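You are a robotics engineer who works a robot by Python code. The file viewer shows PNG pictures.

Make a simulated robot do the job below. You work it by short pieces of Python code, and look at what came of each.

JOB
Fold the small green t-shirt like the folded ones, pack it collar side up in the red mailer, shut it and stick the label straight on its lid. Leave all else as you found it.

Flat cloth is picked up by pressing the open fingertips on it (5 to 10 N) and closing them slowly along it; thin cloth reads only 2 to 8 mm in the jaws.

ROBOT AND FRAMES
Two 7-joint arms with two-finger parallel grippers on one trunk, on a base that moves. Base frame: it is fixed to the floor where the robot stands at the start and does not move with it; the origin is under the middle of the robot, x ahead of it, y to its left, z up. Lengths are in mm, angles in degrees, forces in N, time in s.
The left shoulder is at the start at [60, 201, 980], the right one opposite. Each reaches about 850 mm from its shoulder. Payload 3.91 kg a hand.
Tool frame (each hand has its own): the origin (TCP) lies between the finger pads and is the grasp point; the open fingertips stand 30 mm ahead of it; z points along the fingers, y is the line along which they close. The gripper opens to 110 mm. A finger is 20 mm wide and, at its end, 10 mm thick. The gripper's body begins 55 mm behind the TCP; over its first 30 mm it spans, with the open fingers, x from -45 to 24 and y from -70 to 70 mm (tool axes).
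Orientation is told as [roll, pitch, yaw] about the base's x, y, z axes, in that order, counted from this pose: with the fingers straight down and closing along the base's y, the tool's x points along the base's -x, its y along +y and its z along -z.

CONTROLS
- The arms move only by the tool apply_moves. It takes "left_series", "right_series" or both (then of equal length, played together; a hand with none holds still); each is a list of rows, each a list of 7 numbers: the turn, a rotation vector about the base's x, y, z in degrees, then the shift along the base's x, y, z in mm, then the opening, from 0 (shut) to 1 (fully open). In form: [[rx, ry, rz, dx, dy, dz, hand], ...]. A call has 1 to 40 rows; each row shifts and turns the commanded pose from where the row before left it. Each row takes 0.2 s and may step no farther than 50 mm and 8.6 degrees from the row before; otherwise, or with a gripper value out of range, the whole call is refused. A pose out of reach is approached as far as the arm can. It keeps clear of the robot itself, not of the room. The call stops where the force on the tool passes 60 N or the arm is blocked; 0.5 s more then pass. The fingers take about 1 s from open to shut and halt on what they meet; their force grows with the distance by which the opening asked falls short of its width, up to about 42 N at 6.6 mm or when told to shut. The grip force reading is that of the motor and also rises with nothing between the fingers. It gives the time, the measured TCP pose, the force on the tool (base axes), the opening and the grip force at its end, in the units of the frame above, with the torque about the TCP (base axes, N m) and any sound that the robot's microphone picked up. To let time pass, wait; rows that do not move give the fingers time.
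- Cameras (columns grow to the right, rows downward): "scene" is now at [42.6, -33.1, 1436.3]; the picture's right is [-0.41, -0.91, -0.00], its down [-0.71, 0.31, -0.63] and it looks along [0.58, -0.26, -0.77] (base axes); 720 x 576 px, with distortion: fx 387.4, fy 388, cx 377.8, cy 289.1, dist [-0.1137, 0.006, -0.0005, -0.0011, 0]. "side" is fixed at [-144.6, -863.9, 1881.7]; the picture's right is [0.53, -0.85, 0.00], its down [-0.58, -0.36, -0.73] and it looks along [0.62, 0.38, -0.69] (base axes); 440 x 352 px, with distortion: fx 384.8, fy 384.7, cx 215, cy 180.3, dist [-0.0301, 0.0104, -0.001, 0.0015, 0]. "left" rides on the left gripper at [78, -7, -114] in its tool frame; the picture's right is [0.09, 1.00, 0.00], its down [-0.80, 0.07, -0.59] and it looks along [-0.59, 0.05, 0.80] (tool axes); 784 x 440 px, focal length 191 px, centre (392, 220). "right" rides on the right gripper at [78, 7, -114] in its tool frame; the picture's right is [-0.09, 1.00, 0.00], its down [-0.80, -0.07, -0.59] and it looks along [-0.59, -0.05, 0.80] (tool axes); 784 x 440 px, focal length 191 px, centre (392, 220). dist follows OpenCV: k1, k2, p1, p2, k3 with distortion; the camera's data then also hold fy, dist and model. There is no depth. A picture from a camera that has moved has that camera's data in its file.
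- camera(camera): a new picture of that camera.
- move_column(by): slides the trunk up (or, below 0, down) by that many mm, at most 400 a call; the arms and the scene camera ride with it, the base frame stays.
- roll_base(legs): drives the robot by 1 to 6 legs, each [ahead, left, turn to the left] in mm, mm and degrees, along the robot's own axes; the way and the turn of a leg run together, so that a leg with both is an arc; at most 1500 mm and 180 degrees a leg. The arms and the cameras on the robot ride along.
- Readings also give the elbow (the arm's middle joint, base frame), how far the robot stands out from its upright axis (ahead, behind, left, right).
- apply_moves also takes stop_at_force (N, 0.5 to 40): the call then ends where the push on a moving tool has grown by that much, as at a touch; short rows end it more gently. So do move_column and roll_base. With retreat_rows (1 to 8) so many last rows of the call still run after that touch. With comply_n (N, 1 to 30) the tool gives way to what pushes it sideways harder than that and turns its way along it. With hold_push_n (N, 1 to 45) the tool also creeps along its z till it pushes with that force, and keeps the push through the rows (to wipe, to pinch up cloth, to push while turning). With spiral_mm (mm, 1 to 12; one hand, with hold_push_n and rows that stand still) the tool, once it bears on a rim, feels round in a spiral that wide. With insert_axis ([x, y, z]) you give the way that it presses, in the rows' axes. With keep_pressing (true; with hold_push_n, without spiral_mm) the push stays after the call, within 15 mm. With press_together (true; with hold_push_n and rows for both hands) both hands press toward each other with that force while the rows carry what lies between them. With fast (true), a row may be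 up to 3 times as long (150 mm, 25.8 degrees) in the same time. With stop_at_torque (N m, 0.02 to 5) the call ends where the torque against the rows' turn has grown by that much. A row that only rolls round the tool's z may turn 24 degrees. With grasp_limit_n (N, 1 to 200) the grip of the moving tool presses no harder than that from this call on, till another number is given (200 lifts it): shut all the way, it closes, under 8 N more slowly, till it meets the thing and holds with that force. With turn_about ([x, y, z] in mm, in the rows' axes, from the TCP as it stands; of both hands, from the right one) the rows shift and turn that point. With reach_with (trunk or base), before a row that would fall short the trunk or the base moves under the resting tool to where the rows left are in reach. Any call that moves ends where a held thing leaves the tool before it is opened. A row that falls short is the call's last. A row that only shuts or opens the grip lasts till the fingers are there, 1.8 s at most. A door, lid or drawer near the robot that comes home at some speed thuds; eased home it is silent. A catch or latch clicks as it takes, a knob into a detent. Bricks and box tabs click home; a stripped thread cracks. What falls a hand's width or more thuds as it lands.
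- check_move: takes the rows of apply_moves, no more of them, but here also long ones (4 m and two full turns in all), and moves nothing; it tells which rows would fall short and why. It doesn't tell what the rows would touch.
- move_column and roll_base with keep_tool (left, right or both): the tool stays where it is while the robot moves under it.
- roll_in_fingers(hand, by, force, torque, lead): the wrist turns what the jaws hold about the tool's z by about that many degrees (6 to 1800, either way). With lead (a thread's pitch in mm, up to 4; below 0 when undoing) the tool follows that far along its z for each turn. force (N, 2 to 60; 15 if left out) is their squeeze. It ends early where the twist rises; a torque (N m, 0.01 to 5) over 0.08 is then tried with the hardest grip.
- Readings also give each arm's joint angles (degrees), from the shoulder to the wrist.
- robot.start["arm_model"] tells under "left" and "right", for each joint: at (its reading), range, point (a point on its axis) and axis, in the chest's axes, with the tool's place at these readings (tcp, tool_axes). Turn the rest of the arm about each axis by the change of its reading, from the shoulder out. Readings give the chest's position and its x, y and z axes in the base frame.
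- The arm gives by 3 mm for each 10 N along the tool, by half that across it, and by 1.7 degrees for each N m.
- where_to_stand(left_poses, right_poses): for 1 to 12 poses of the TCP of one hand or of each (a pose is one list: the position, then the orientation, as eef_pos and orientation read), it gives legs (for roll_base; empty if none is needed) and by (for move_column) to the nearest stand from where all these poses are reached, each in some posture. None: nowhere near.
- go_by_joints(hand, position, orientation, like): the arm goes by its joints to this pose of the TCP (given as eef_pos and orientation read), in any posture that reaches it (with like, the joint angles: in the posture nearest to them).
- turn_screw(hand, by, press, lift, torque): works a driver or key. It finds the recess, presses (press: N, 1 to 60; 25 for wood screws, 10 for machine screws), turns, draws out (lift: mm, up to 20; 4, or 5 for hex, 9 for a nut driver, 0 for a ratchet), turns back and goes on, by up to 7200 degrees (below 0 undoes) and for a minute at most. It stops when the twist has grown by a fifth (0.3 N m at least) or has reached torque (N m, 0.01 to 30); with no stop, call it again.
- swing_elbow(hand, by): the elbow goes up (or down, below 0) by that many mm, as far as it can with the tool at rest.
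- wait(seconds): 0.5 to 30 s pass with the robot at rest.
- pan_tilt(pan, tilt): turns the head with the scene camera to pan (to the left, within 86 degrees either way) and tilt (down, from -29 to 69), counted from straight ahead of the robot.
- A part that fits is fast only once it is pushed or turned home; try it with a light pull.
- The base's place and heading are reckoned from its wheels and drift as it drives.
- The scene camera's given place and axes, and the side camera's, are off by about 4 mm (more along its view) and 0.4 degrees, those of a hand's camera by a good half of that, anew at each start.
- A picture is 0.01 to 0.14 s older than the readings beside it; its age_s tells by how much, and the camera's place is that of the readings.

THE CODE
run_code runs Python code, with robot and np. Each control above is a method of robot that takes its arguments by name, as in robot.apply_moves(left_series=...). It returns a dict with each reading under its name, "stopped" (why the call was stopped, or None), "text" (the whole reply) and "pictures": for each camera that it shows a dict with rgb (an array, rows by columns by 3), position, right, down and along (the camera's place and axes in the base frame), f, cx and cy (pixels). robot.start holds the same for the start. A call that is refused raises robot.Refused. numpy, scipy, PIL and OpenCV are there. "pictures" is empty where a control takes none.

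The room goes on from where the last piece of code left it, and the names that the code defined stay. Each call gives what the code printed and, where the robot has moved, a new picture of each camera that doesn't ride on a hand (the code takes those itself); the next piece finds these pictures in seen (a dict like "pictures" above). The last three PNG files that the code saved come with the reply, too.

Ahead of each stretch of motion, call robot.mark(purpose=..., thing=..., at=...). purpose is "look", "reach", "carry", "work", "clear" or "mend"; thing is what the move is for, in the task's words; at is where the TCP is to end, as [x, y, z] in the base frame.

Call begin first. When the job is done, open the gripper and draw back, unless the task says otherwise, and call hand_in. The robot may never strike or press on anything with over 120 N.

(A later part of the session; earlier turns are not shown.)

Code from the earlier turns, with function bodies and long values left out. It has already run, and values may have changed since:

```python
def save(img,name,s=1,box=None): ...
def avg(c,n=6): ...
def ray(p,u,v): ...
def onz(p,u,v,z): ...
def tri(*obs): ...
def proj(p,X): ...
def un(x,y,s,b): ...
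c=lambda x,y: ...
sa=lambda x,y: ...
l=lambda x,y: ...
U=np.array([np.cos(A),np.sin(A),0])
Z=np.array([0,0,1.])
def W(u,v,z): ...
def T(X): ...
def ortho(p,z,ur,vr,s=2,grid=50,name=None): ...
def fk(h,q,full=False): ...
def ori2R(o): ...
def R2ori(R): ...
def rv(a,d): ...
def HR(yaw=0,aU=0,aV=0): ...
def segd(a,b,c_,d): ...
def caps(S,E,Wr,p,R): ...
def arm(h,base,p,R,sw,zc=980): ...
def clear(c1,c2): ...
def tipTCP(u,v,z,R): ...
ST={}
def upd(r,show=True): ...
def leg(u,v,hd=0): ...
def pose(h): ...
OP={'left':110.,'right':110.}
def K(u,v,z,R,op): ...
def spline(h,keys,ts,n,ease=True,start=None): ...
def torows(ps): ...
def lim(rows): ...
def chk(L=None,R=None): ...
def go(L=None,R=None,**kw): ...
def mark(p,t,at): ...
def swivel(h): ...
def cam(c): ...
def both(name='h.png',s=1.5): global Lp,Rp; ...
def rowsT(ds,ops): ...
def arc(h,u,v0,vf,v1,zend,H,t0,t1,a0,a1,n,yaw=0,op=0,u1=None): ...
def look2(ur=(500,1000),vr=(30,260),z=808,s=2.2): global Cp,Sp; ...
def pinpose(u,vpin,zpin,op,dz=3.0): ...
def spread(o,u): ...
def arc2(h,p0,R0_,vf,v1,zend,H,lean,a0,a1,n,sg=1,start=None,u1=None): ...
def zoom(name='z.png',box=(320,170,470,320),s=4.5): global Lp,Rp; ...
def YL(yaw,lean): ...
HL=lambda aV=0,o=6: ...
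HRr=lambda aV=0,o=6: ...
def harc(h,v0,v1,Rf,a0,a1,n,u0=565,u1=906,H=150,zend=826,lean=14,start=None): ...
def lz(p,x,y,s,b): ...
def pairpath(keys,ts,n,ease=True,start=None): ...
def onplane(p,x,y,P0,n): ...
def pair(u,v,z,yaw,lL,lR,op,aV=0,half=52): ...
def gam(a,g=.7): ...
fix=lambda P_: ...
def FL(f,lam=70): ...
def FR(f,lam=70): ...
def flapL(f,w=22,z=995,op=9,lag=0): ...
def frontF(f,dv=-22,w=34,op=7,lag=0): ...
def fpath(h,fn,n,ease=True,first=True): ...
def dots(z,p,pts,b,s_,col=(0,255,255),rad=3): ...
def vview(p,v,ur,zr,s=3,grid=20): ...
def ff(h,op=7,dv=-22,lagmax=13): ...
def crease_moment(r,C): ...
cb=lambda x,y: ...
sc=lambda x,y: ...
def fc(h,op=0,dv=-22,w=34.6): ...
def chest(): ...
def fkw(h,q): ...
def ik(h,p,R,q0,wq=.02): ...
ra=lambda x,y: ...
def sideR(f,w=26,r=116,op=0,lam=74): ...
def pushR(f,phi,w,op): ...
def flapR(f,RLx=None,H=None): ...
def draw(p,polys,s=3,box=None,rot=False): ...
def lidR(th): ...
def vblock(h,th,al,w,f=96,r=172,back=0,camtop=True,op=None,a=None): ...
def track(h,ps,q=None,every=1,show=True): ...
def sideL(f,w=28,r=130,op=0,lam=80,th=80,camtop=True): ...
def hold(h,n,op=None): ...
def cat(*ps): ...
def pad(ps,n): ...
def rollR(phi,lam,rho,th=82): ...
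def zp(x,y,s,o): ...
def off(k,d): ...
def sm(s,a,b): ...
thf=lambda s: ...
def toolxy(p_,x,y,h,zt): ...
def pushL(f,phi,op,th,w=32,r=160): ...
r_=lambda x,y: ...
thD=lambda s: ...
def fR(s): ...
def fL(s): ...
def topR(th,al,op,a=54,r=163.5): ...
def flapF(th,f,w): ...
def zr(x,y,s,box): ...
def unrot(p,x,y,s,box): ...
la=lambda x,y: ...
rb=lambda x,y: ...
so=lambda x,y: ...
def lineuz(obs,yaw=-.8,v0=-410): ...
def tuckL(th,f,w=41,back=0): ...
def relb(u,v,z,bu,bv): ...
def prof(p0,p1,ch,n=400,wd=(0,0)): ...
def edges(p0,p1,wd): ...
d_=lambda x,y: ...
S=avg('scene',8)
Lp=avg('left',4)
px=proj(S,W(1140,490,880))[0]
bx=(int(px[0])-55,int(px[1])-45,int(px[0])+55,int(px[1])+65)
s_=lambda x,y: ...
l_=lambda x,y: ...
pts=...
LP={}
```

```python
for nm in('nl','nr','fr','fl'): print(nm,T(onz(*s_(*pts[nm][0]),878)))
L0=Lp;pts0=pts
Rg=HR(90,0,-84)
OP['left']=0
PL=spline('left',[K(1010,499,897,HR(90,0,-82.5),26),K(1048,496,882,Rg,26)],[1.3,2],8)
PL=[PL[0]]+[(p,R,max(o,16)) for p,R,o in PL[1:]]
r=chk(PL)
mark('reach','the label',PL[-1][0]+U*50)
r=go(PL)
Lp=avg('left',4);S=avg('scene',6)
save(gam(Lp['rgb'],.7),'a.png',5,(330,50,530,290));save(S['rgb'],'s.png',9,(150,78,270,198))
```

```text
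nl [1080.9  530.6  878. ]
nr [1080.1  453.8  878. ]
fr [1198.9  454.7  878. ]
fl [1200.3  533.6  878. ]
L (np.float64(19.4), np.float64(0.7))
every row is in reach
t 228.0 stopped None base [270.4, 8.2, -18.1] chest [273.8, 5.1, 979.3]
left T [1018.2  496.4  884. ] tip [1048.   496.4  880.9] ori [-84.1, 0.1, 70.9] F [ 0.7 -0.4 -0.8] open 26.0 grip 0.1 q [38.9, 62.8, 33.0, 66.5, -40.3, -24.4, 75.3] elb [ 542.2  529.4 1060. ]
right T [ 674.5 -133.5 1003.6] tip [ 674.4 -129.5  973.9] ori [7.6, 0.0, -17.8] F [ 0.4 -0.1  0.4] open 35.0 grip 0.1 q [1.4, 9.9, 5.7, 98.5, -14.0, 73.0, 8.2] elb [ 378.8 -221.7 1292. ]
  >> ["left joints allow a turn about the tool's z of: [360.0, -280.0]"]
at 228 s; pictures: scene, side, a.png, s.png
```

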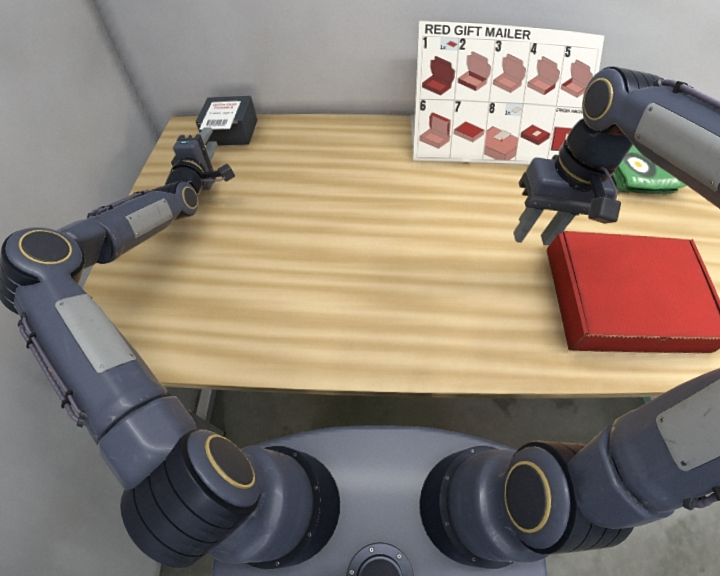

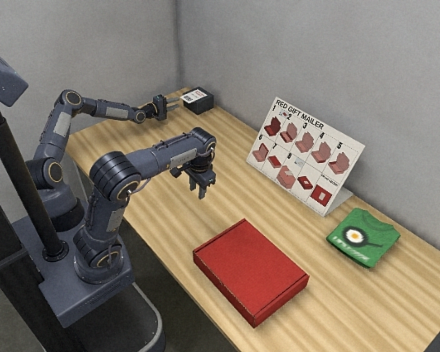

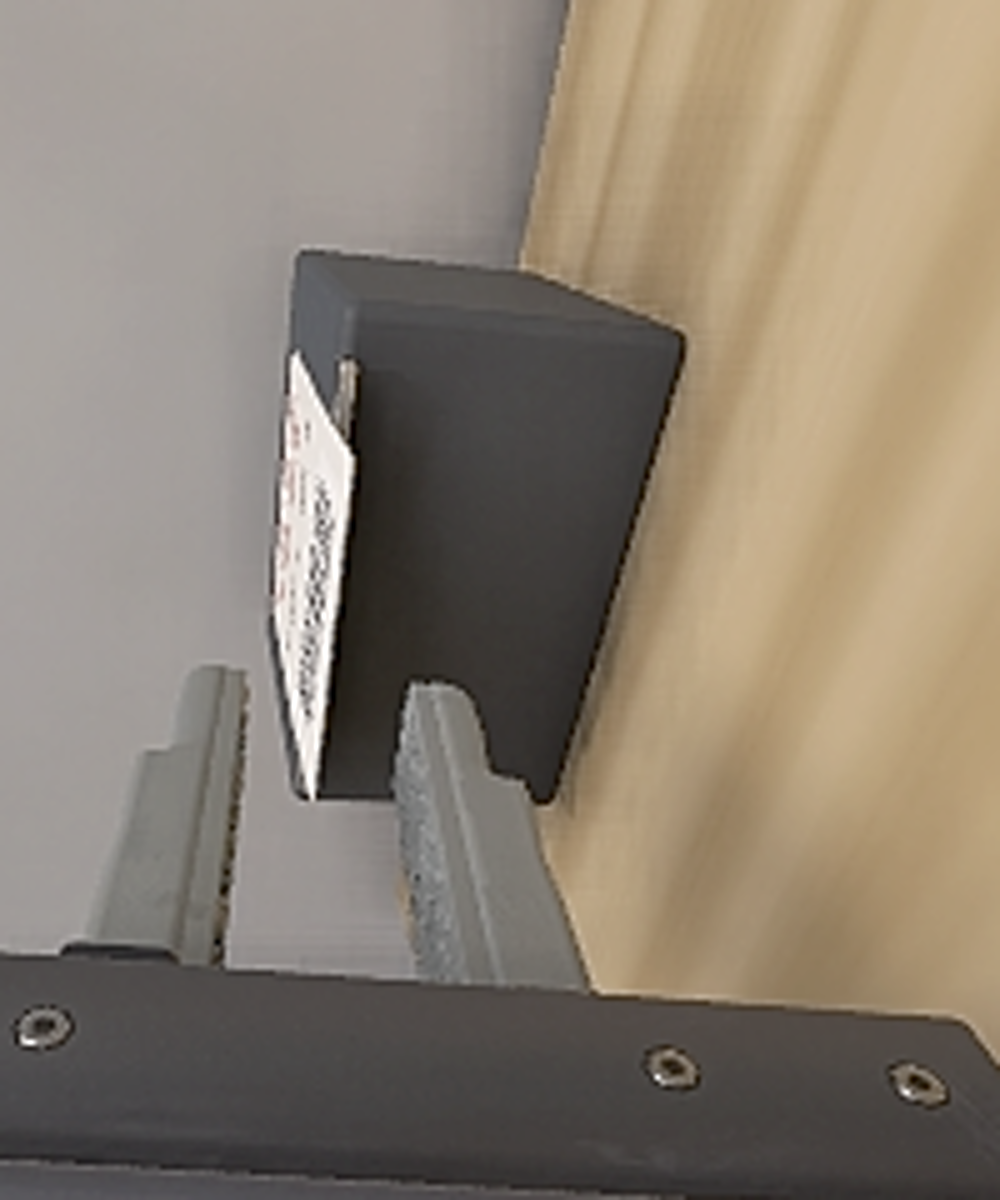

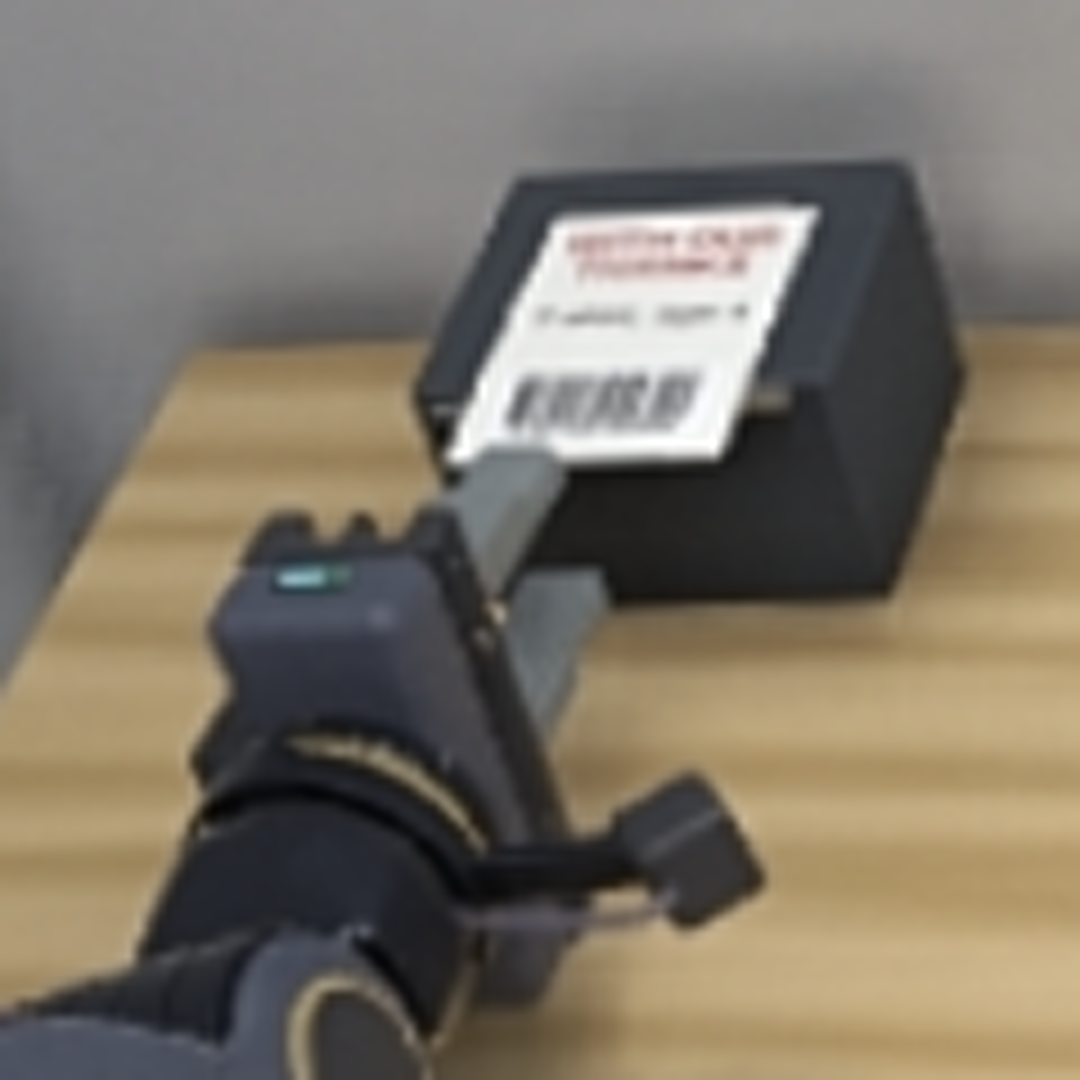

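```python
p,R=pose('left')
l1=lambda x,y:(Lp,*zp(x,y,5,(330,50)));s1=lambda x,y:(S,*zp(x,y,9,(150,78)))
print('tool y in T',T(R[:,1]),'x',T(R[:,0]))
for nm,loc,obs in(('upper pad corner',(10,-13,30),(246,670)),('lower pad corner',(10,13,30),(414,684))):
    print(nm,'model',proj(Lp,p+R@np.array(loc))[0],'seen',np.round(l1(*obs)[1:],1))
for nm,loc,obs in(('lower pad tip right',(10,13,30),(602,570)),('lower pad tip left',(-10,13,30),(527,571))):
    print(nm,'model',proj(S,p+R@np.array(loc))[0],'seen',np.round(s1(*obs)[1:],1))
def shifted(P_,dx,dy): return dict(P_,cx=P_['cx']+dx,cy=P_['cy']+dy)
dl=np.mean([np.array(l1(246,670)[1:])-proj(Lp,p+R@np.array((10,-13,30)))[0],np.array(l1(414,684)[1:])-proj(Lp,p+R@np.array((10,13,30)))[0]],0)
ds=np.mean([np.array(s1(602,570)[1:])-proj(S,p+R@np.array((10,13,30)))[0],np.array(s1(527,571)[1:])-proj(S,p+R@np.array((-10,13,30)))[0]],0)
print(dl,ds)
Lc,L0c,Sc=shifted(Lp,*dl),shifted(L0,*dl),shifted(S,*ds)
now=dict(nl=(311,800),nr=(356,458),fr=(295,351),fl=(274,615),barR=(349,361),FRbot=(686,338),FLbot=(549,803))
for nm,b in now.items():
    a=pts0[nm]
    o0=(L0c,*zp(*a[1],10,(385,75)));o1=(Lc,*l1(*b)[1:]);o2=(Sc,*zp(*a[0],9,(166,68)))
    X,e=tri(o0,o1,o2);X2,e2=tri(o0,o1);LP[nm]=X;print(nm,T(X),e,'hand only',T(X2),e2)
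```

```text
tool y in T [-0.1 -0.  -1. ] x [-0. -1.  0.]
upper pad corner model [378.2 180.6] seen [378.8 183.6]
lower pad corner model [410.1 183.2] seen [412.4 186.4]
lower pad tip right model [214.3 141.1] seen [216.4 140.9]
lower pad tip left model [206.2 141.4] seen [208.1 141. ]
[1.5 3.1] [ 2.  -0.3]
nl [1082.7  534.6  877. ] [0.8, 2.1, 2.3] hand only [1091.1  537.6  875.4] [0.2, 0.2]
nr [1082.6  460.6  875.5] [0.8, 0.5, 0.4] hand only [1087.8  461.6  874.5] [0.4, 0.4]
fr [1198.9  460.6  877. ] [1.0, 0.9, 0.3] hand only [1204.3  461.3  876.3] [0.9, 0.9]
fl [1197.4  536.4  878.6] [1.3, 1.2, 1.4] hand only [1203.5  537.7  877.6] [0.9, 0.9]
barR [1109.3  448.9  874.6] [0.9, 0.7, 0.4] hand only [1113.7  449.5  873.9] [0.7, 0.7]
FRbot [1113.6  440.3  806.4] [1.2, 0.6, 1.4] hand only [1117.6  441.   805.1] [0.5, 0.5]
FLbot [1109.1  550.6  810. ] [0.7, 2.1, 2.6] hand only [1117.5  553.5  806.4] [0.0, 0.0]
at 228 s; pictures: none, as the robot has not moved
```

```python
PL=spline('left',[K(1075,497.6,877.5,Rg,22),K(1099,498,875.6,Rg,16)],[1,2],6)
PL=PL+[(PL[-1][0],Rg,0)]
mark('reach','the label',PL[-1][0])
r=go(PL)
Lp=avg('left',4);S=avg('scene',6)
save(gam(Lp['rgb'],.7),'a.png',5,(330,50,530,290));save(S['rgb'],'s.png',9,(150,78,270,198))
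```

```text
t 230.0 stopped None base [270.4, 8.2, -18.1] chest [273.6, 4.9, 979.4]
left T [1069.8  498.   881.2] tip [1099.7  498.2  878.1] ori [-84.1, -0.2, 71.3] F [ 0.4 -0.5  2.4] open 0.0 grip 41.9 q [34.4, 71.7, 37.7, 48.7, -51.3, -15.7, 81.7] elb [ 573.4  506.3 1017. ]
right T [ 674.2 -133.8 1003.7] tip [ 674.1 -129.8  974. ] ori [7.6, 0.0, -17.8] F [0.5 0.1 0.1] open 35.0 grip 0.0 q [1.4, 9.9, 5.7, 98.5, -14.0, 73.0, 8.2] elb [ 377.9 -222.1 1292. ]
  >> ["left joints allow a turn about the tool's z of: [360.0, -290.0]"]
at 230 s; pictures: scene, side, a.png, s.png
```

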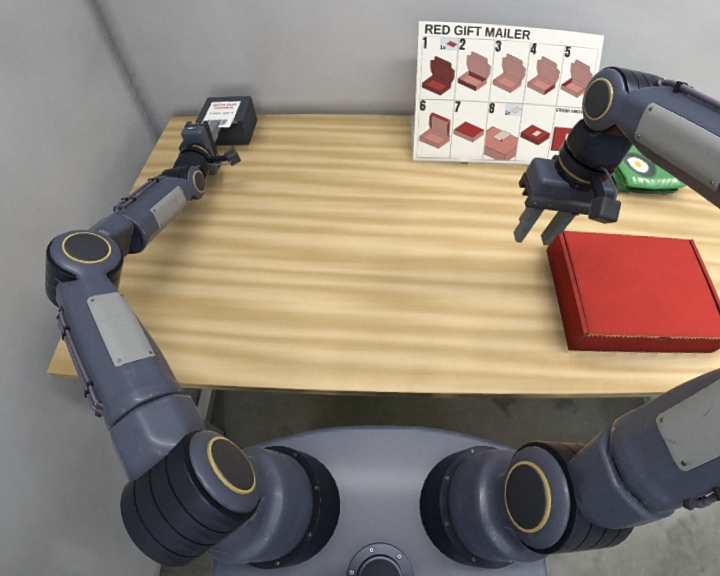

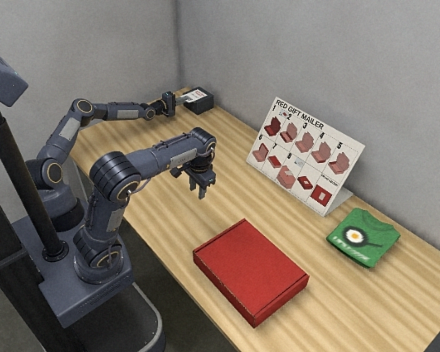

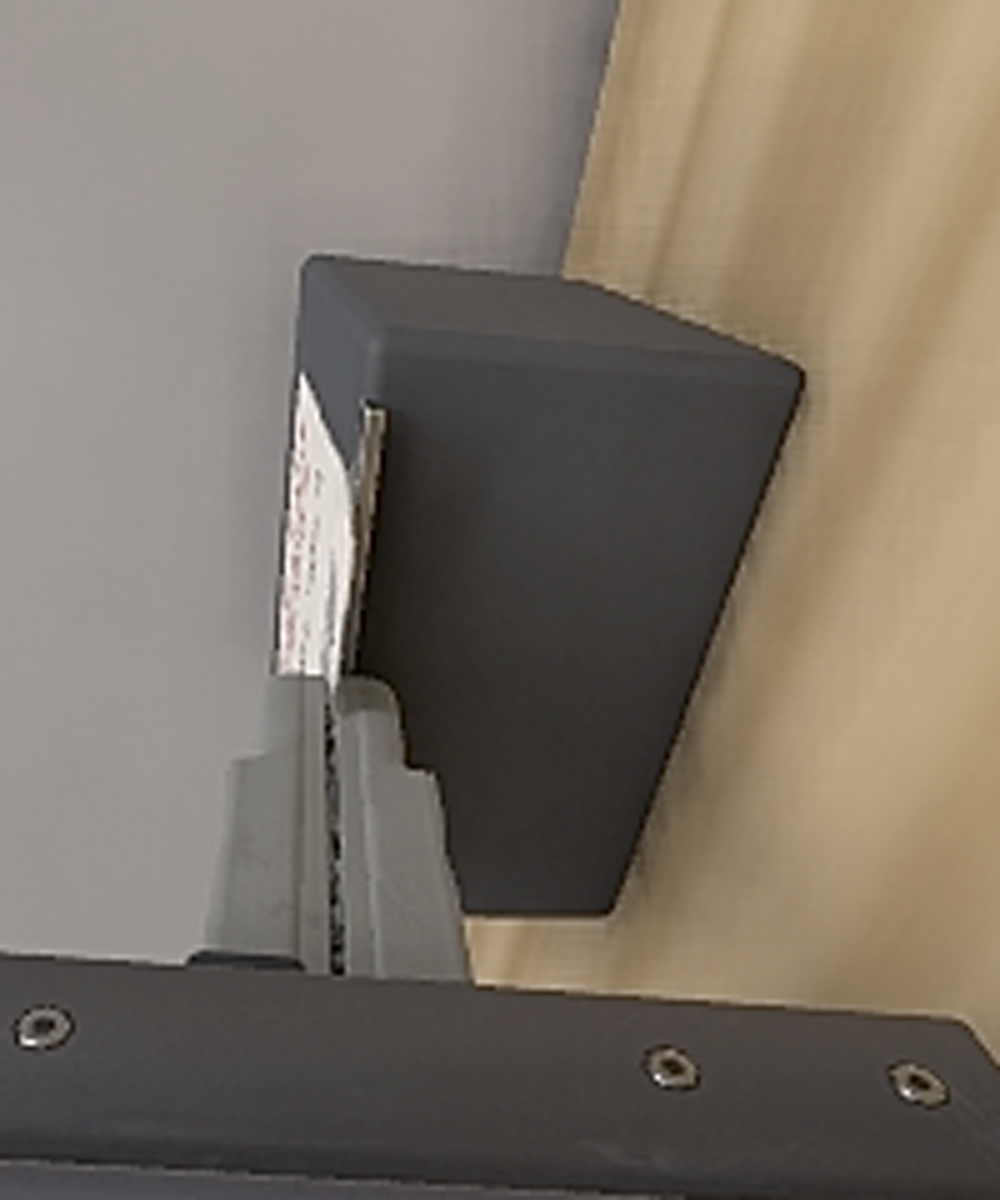

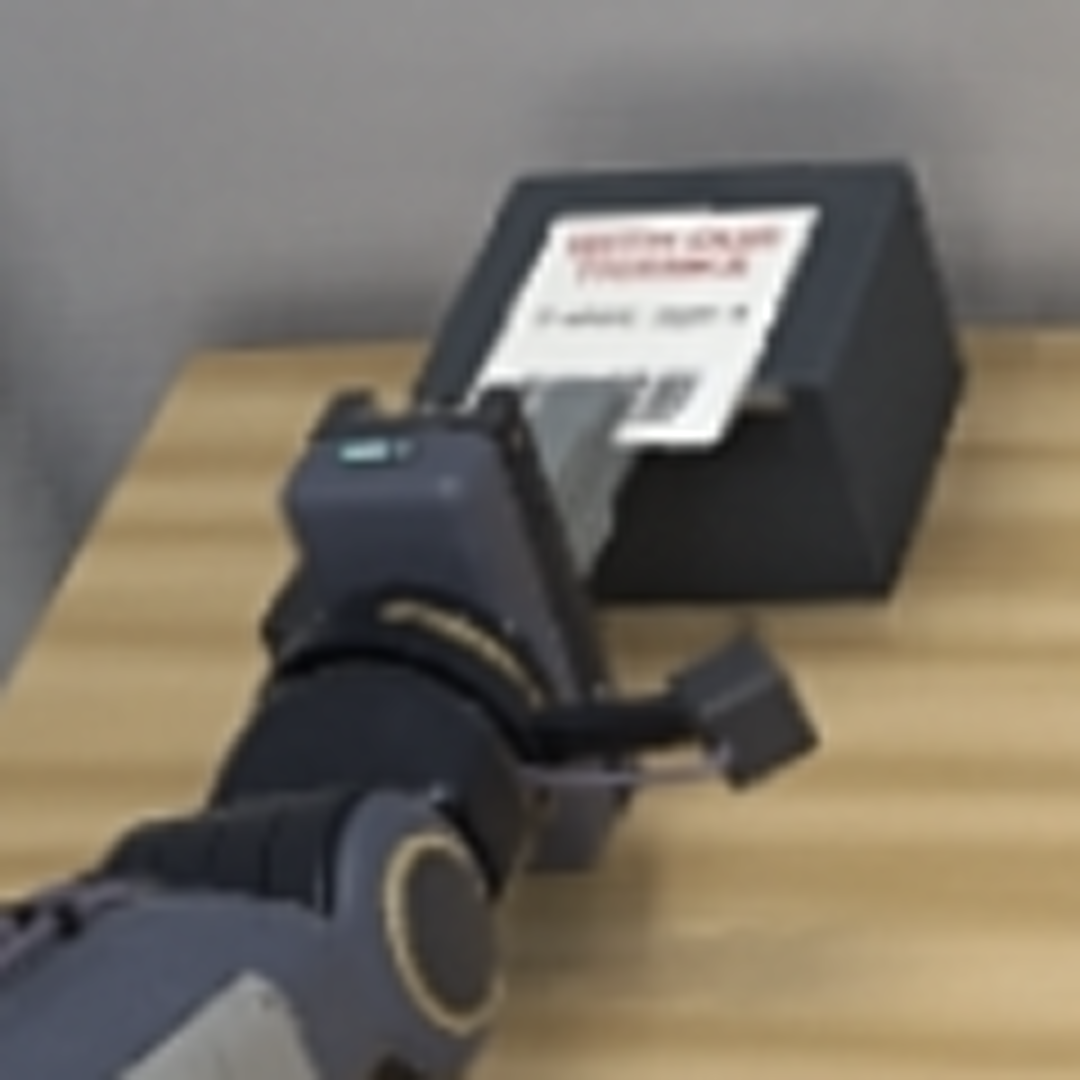

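```python
p,R=pose('left');Lc=shifted(Lp,*dl)
for nm,(x,y) in dict(housing_low=(1205,760),housing_low_front=(1095,592),rail_low=(1100,582),rail_low_front=(1045,508),housing_up=(375,722)).items():
    for xt in(20,24,30):
        X=onplane(Lc,x/2,y/2,p+R[:,0]*xt,R[:,0]);print(nm,xt,R.T@(X-p),T(X))
q=np.array(ST['left_joint angles']);print(np.round([T(x) for x in fkw('left',q)[2]]))
Sd=avg('side',6);save(gam(Sd['rgb'],.8),'d.png',12,(125,75,225,135))
print(ST['left_ft_torque'],T(ST['left_ft_torque']))
```

```text
housing_low 20 [ 20.   52.  -97.3] [967.8 477.7 839.5]
housing_low 24 [ 24.   47.8 -98.4] [967.1 473.6 843.7]
housing_low 30 [  30.    41.6 -100.1] [966.1 467.6 850.1]
housing_low_front 20 [ 20.   53.4 -73.1] [991.7 477.8 835.5]
housing_low_front 24 [ 24.   49.2 -76. ] [989.4 473.8 840. ]
housing_low_front 30 [ 30.   42.8 -80.2] [985.9 467.7 846.8]
rail_low 20 [ 20.   55.9 -70.9] [993.6 477.8 832.8]
rail_low 24 [ 24.   51.4 -73.9] [991.2 473.8 837.6]
rail_low 30 [ 30.   44.8 -78.4] [987.5 467.7 844.6]
rail_low_front 20 [ 20.   55.9 -52. ] [1012.5  477.9  830.9]
rail_low_front 24 [ 24.   51.5 -56.3] [1008.7  473.9  835.7]
rail_low_front 30 [ 30.   44.8 -62.7] [1003.   467.8  843. ]
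housing_up 20 [ 20.  -50.9 -96.3] [979.4 477.4 941.7]
housing_up 24 [ 24.  -47.9 -97.5] [977.9 473.4 938.8]
housing_up 30 [ 30.  -43.3 -99.3] [975.7 467.4 934.3]
[[ 313.  242.  828.]
 [ 313.  297.  979.]
 [ 391.  360.  990.]
 [ 574.  508. 1016.]
 [ 667.  505.  980.]
 [ 865.  498.  903.]
 [ 934.  498.  896.]]
[-0.1, -0.27, 0.26] [-0.  -0.3  0.3]
at 230 s; pictures: d.png
```

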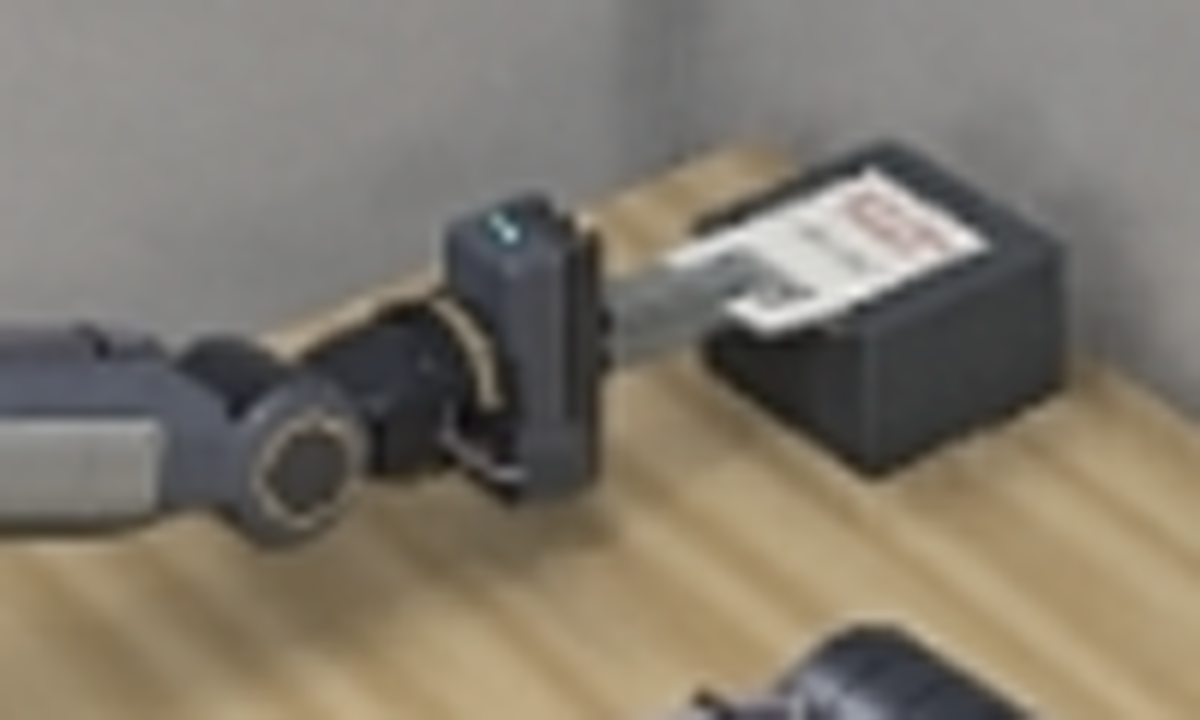

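```python
mark('work','the label',p+W(-45,0,24))
r=upd(robot.apply_moves(left_series=rowsT([(-1.5,0,1)]*2+[(-3,0,1.7)]*2+[(-4,0,2.2)]*9,[0]*13),stop_at_force=12))
Lp=avg('left',4);S=avg('scene',6)
save(gam(Lp['rgb'],.7),'a.png',5,(330,50,530,290));save(S['rgb'],'s.png',9,(150,78,270,198))
Sd=avg('side',6);save(gam(Sd['rgb'],.8),'d.png',12,(125,75,225,135))
```

```text
t 233.0 stopped None base [270.4, 8.2, -18.1] chest [273.8, 5.0, 979.3]
left T [1024.7  497.6  904.4] tip [1054.5  497.8  901.2] ori [-83.8, -0.2, 71.4] F [ 0.6 -0.4 -1. ] open 0.0 grip 41.5 q [37.5, 61.1, 32.6, 65.3, -38.1, -22.1, 74.8] elb [ 543.8  524.6 1071. ]
right T [ 674.5 -133.6 1003.5] tip [ 674.5 -129.6  973.8] ori [7.6, 0.0, -17.8] F [ 0.5  0.2 -0.1] open 35.0 grip 0.0 q [1.4, 9.9, 5.7, 98.5, -14.0, 73.0, 8.2] elb [ 378.7 -221.8 1292. ]
  >> ["left joints allow a turn about the tool's z of: [360.0, -280.0]"]
at 233 s; pictures: scene, side, a.png, s.png, d.png
```

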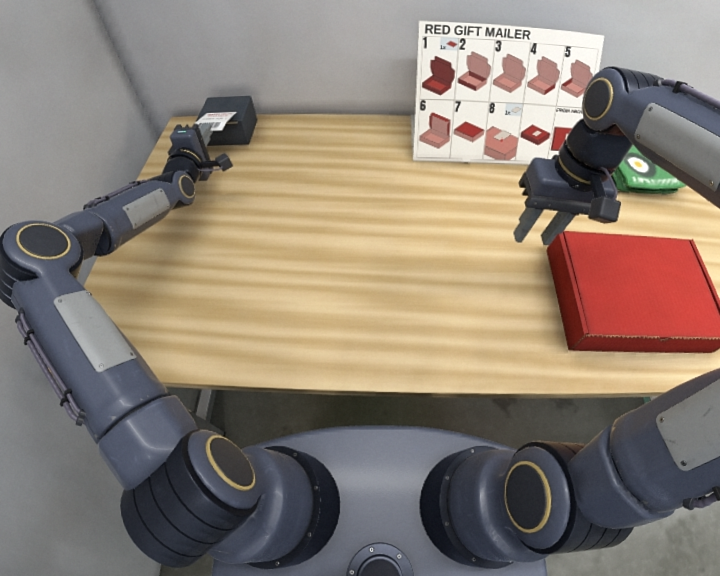

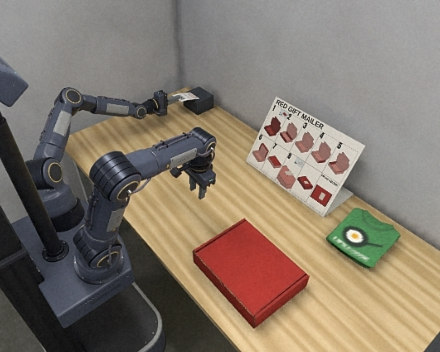

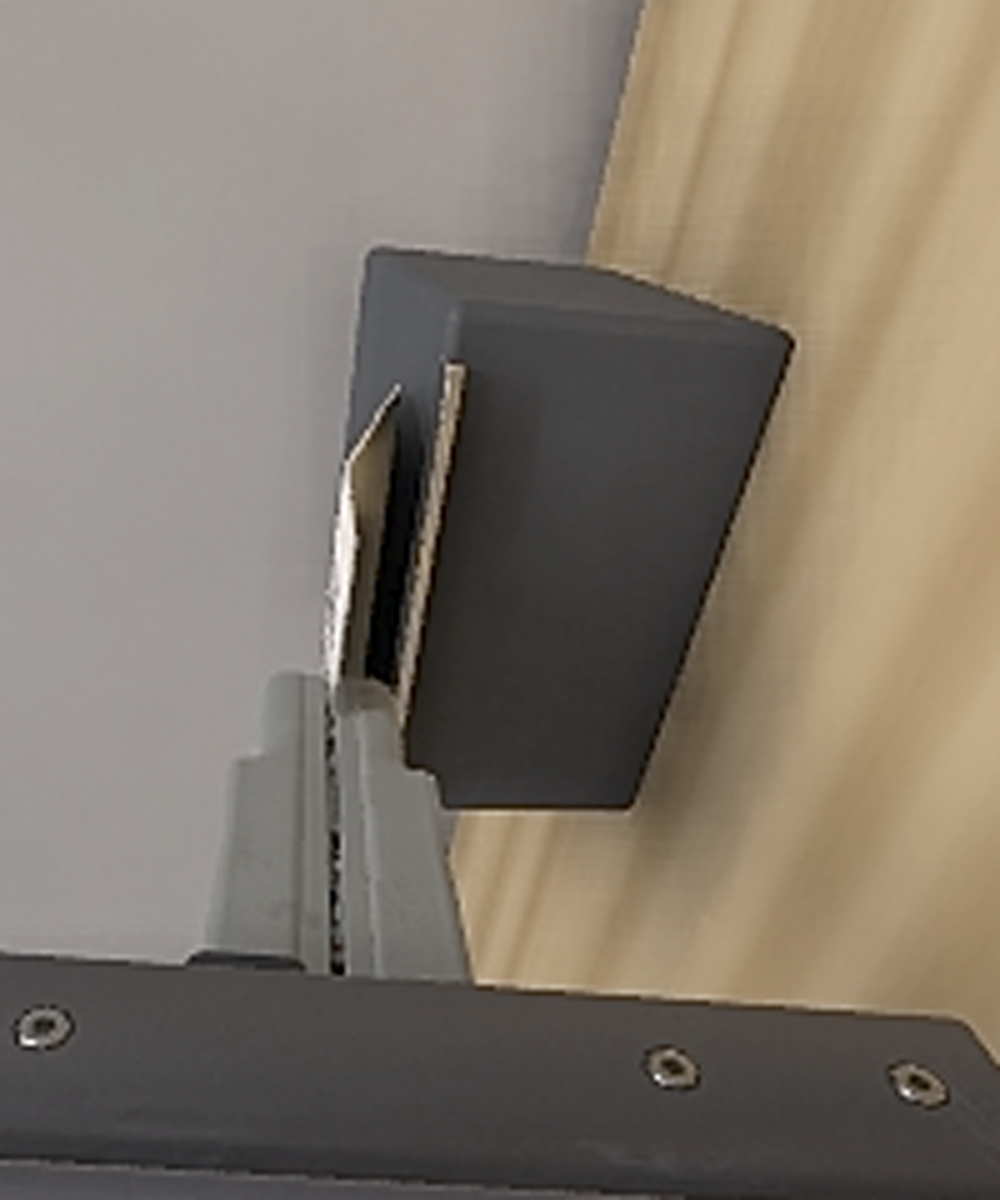

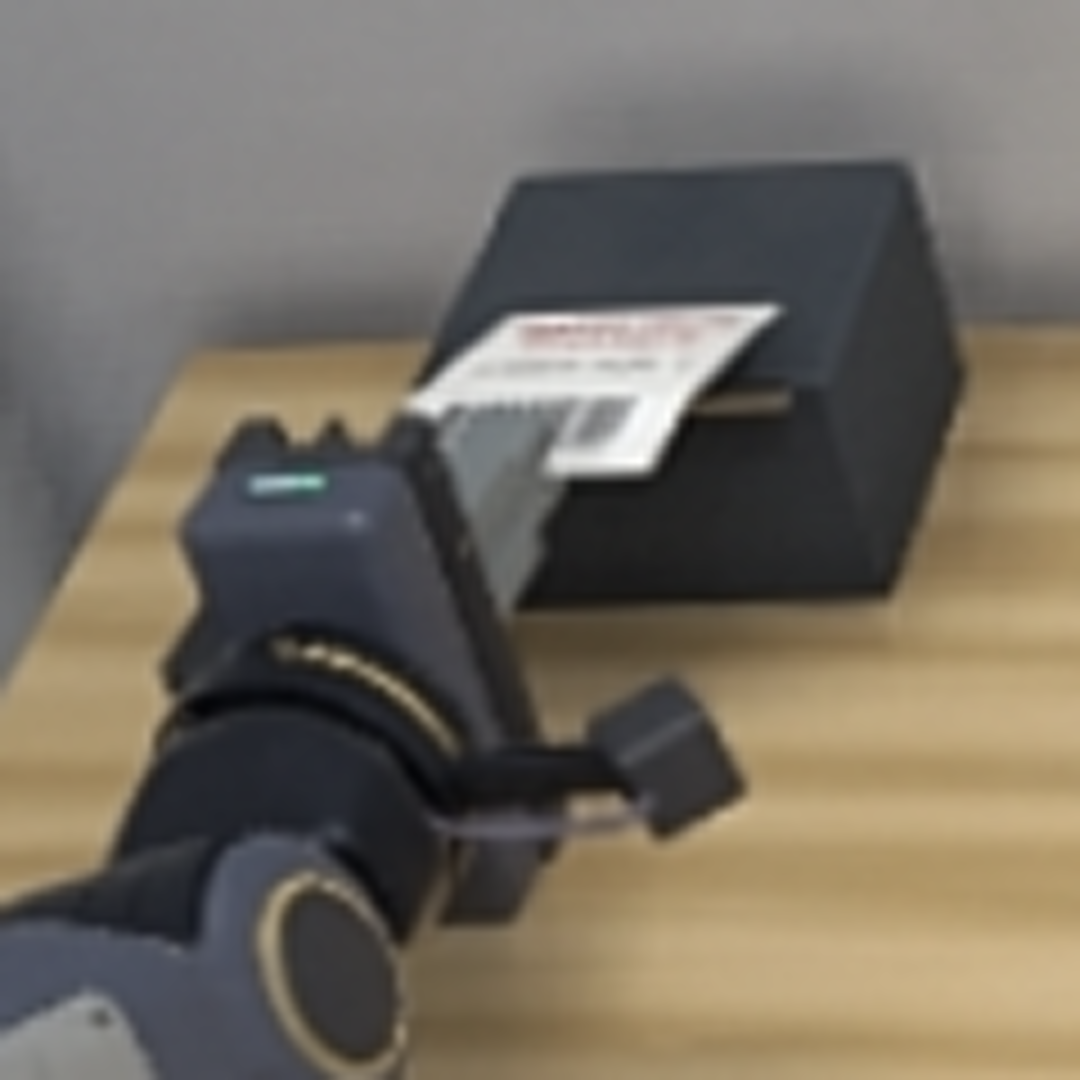

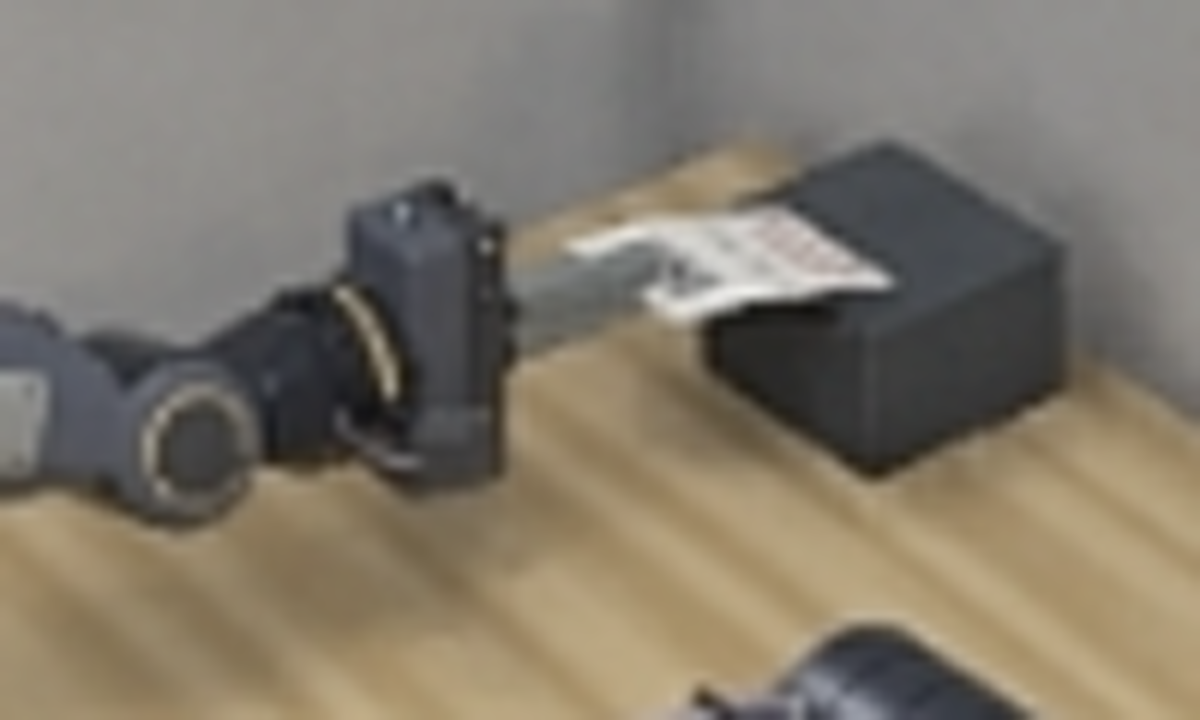

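```python
x,y,h=ST['robot x, y, heading'];bT=T(np.array([x,y,0.]));hd=h+19;print(bT,hd)
BT=np.array([90.,-440,0])
def fromstand(u,v,z):
    d=rv(Z,hd)@(W(u,v,z)-W(*BT));return T(W(*bT)+d)
tc=fromstand(632,-418,962);print(tc)
Rc_=rv(Z,hd-2)@HR(90,0,-78)
PL=spline('left',[K(1036,494,934,HR(90,0,-83.5),0),K(930,350,962,rv(Z,-.5)@HR(90,0,-81),0),K(*tc,Rc_,0)],[1,3,5.7],19)
r=chk(PL);q=track('left',PL,every=3)
print(leg(90,-440))
```

```text
[253.   95.8   0. ] 0.8999999999999986
[794.6 126.3 962. ]
L (np.float64(38.2), np.float64(0.4))
every row is in reach
0 [1054.5  497.8  901.2] op 0.0 [ 37.  61.  32.  65. -38. -22.  75.] 0.0 elb [ 545.  525. 1070.]
3 [1045.2  496.2  923.8] op 0.0 [ 37.  57.  32.  68. -35. -21.  74.] 0.0 elb [ 535.  525. 1092.]
6 [1009.4  467.4  947. ] op 0.0 [ 35.  48.  28.  81. -25. -26.  70.] 0.0 elb [ 515.  515. 1140.]
9 [947.9 377.1 961. ] op 0.0 [ 26.  38.  22. 102.  -6. -38.  60.] 0.0 elb [ 498.  476. 1198.]
12 [893.7 294.5 962. ] op 0.0 [ 15.  35.  22. 115.   9. -50.  52.] 0.0 elb [ 497.  444. 1222.]
15 [841.8 209.8 962. ] op 0.0 [  3.  36.  25. 123.  24. -62.  47.] 0.0 elb [ 510.  405. 1231.]
18 [797.9 132.4 962. ] op 0.0 [ -9.  41.  29. 125.  37. -74.  43.] 0.0 elb [ 532.  355. 1230.]
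19 [794.6 126.3 962. ] op 0.0 [-10.  42.  29. 124.  38. -75.  43.] 0.0 elb [ 533.  351. 1230.]
[-167.20327276342724, -534.4956768358275, -0.8999999999999987]
at 233 s; pictures: scene, side
```

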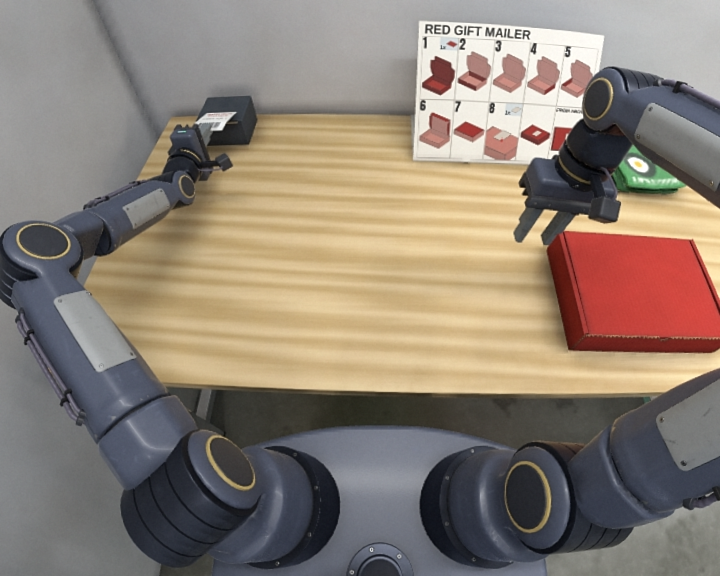

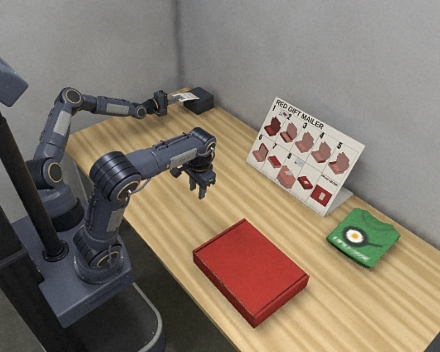

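```python
mark('carry','the label',K(632,-418,962,HR(90,0,-78),0)[0])
r=go(PL)
if r['stopped'] is None:
    Lp=avg('left',3);save(gam(Lp['rgb'],.8),'a.png',4,(300,40,560,290))
    r=upd(robot.roll_base(legs=[leg(90,-440)]))
    Lp=avg('left',4);S=avg('scene',6);Rp=avg('right',4);Sd=avg('side',6)
    save(S['rgb'],'s.png',5,(260,120,500,330));both()
```

```text
t 237.6 stopped None base [270.4, 8.2, -18.1] chest [273.1, 4.3, 979.2]
left T [764.8 127.3 968.6] tip [794.2 126.6 962.5] ori [-78.3, -0.1, 69.5] F [ 0.3 -0.1 -0.9] open 0.0 grip 41.6 q [-10.6, 40.8, 27.7, 125.2, 37.4, -74.4, 44.4] elb [ 528.2  349.  1234. ]
right T [ 674.4 -134.5 1003.7] tip [ 674.3 -130.5  974. ] ori [7.6, 0.0, -17.8] F [0.  0.2 0. ] open 35.0 grip 0.2 q [1.4, 10.0, 5.7, 98.3, -14.0, 73.1, 8.2] elb [ 378.7 -221.8 1292. ]
  >> ["left joints allow a turn about the tool's z of: [340.0, -210.0]"]
t 241.1 stopped None base [-61.3, -452.7, -19.2] chest [-62.0, -452.5, 979.2]
left T [ 597.4 -422.3  968.7] tip [ 626.8 -423.6  962.6] ori [-78.3, -0.1, 68.5] F [ 0.6 -0.5 -0.9] open 0.0 grip 42.1 q [-10.6, 40.7, 27.7, 125.1, 37.3, -74.3, 44.4] elb [ 364.  -197.2 1234. ]
right T [ 502.3 -682.8 1003.7] tip [ 502.2 -678.8  974. ] ori [7.6, 0.0, -18.8] F [0.1 0.  0. ] open 35.0 grip 0.0 q [1.4, 10.0, 5.7, 98.3, -14.0, 73.1, 8.2] elb [ 205.2 -764.9 1292. ]
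at 241 s; pictures: scene, side, a.png, s.png, h.png
```

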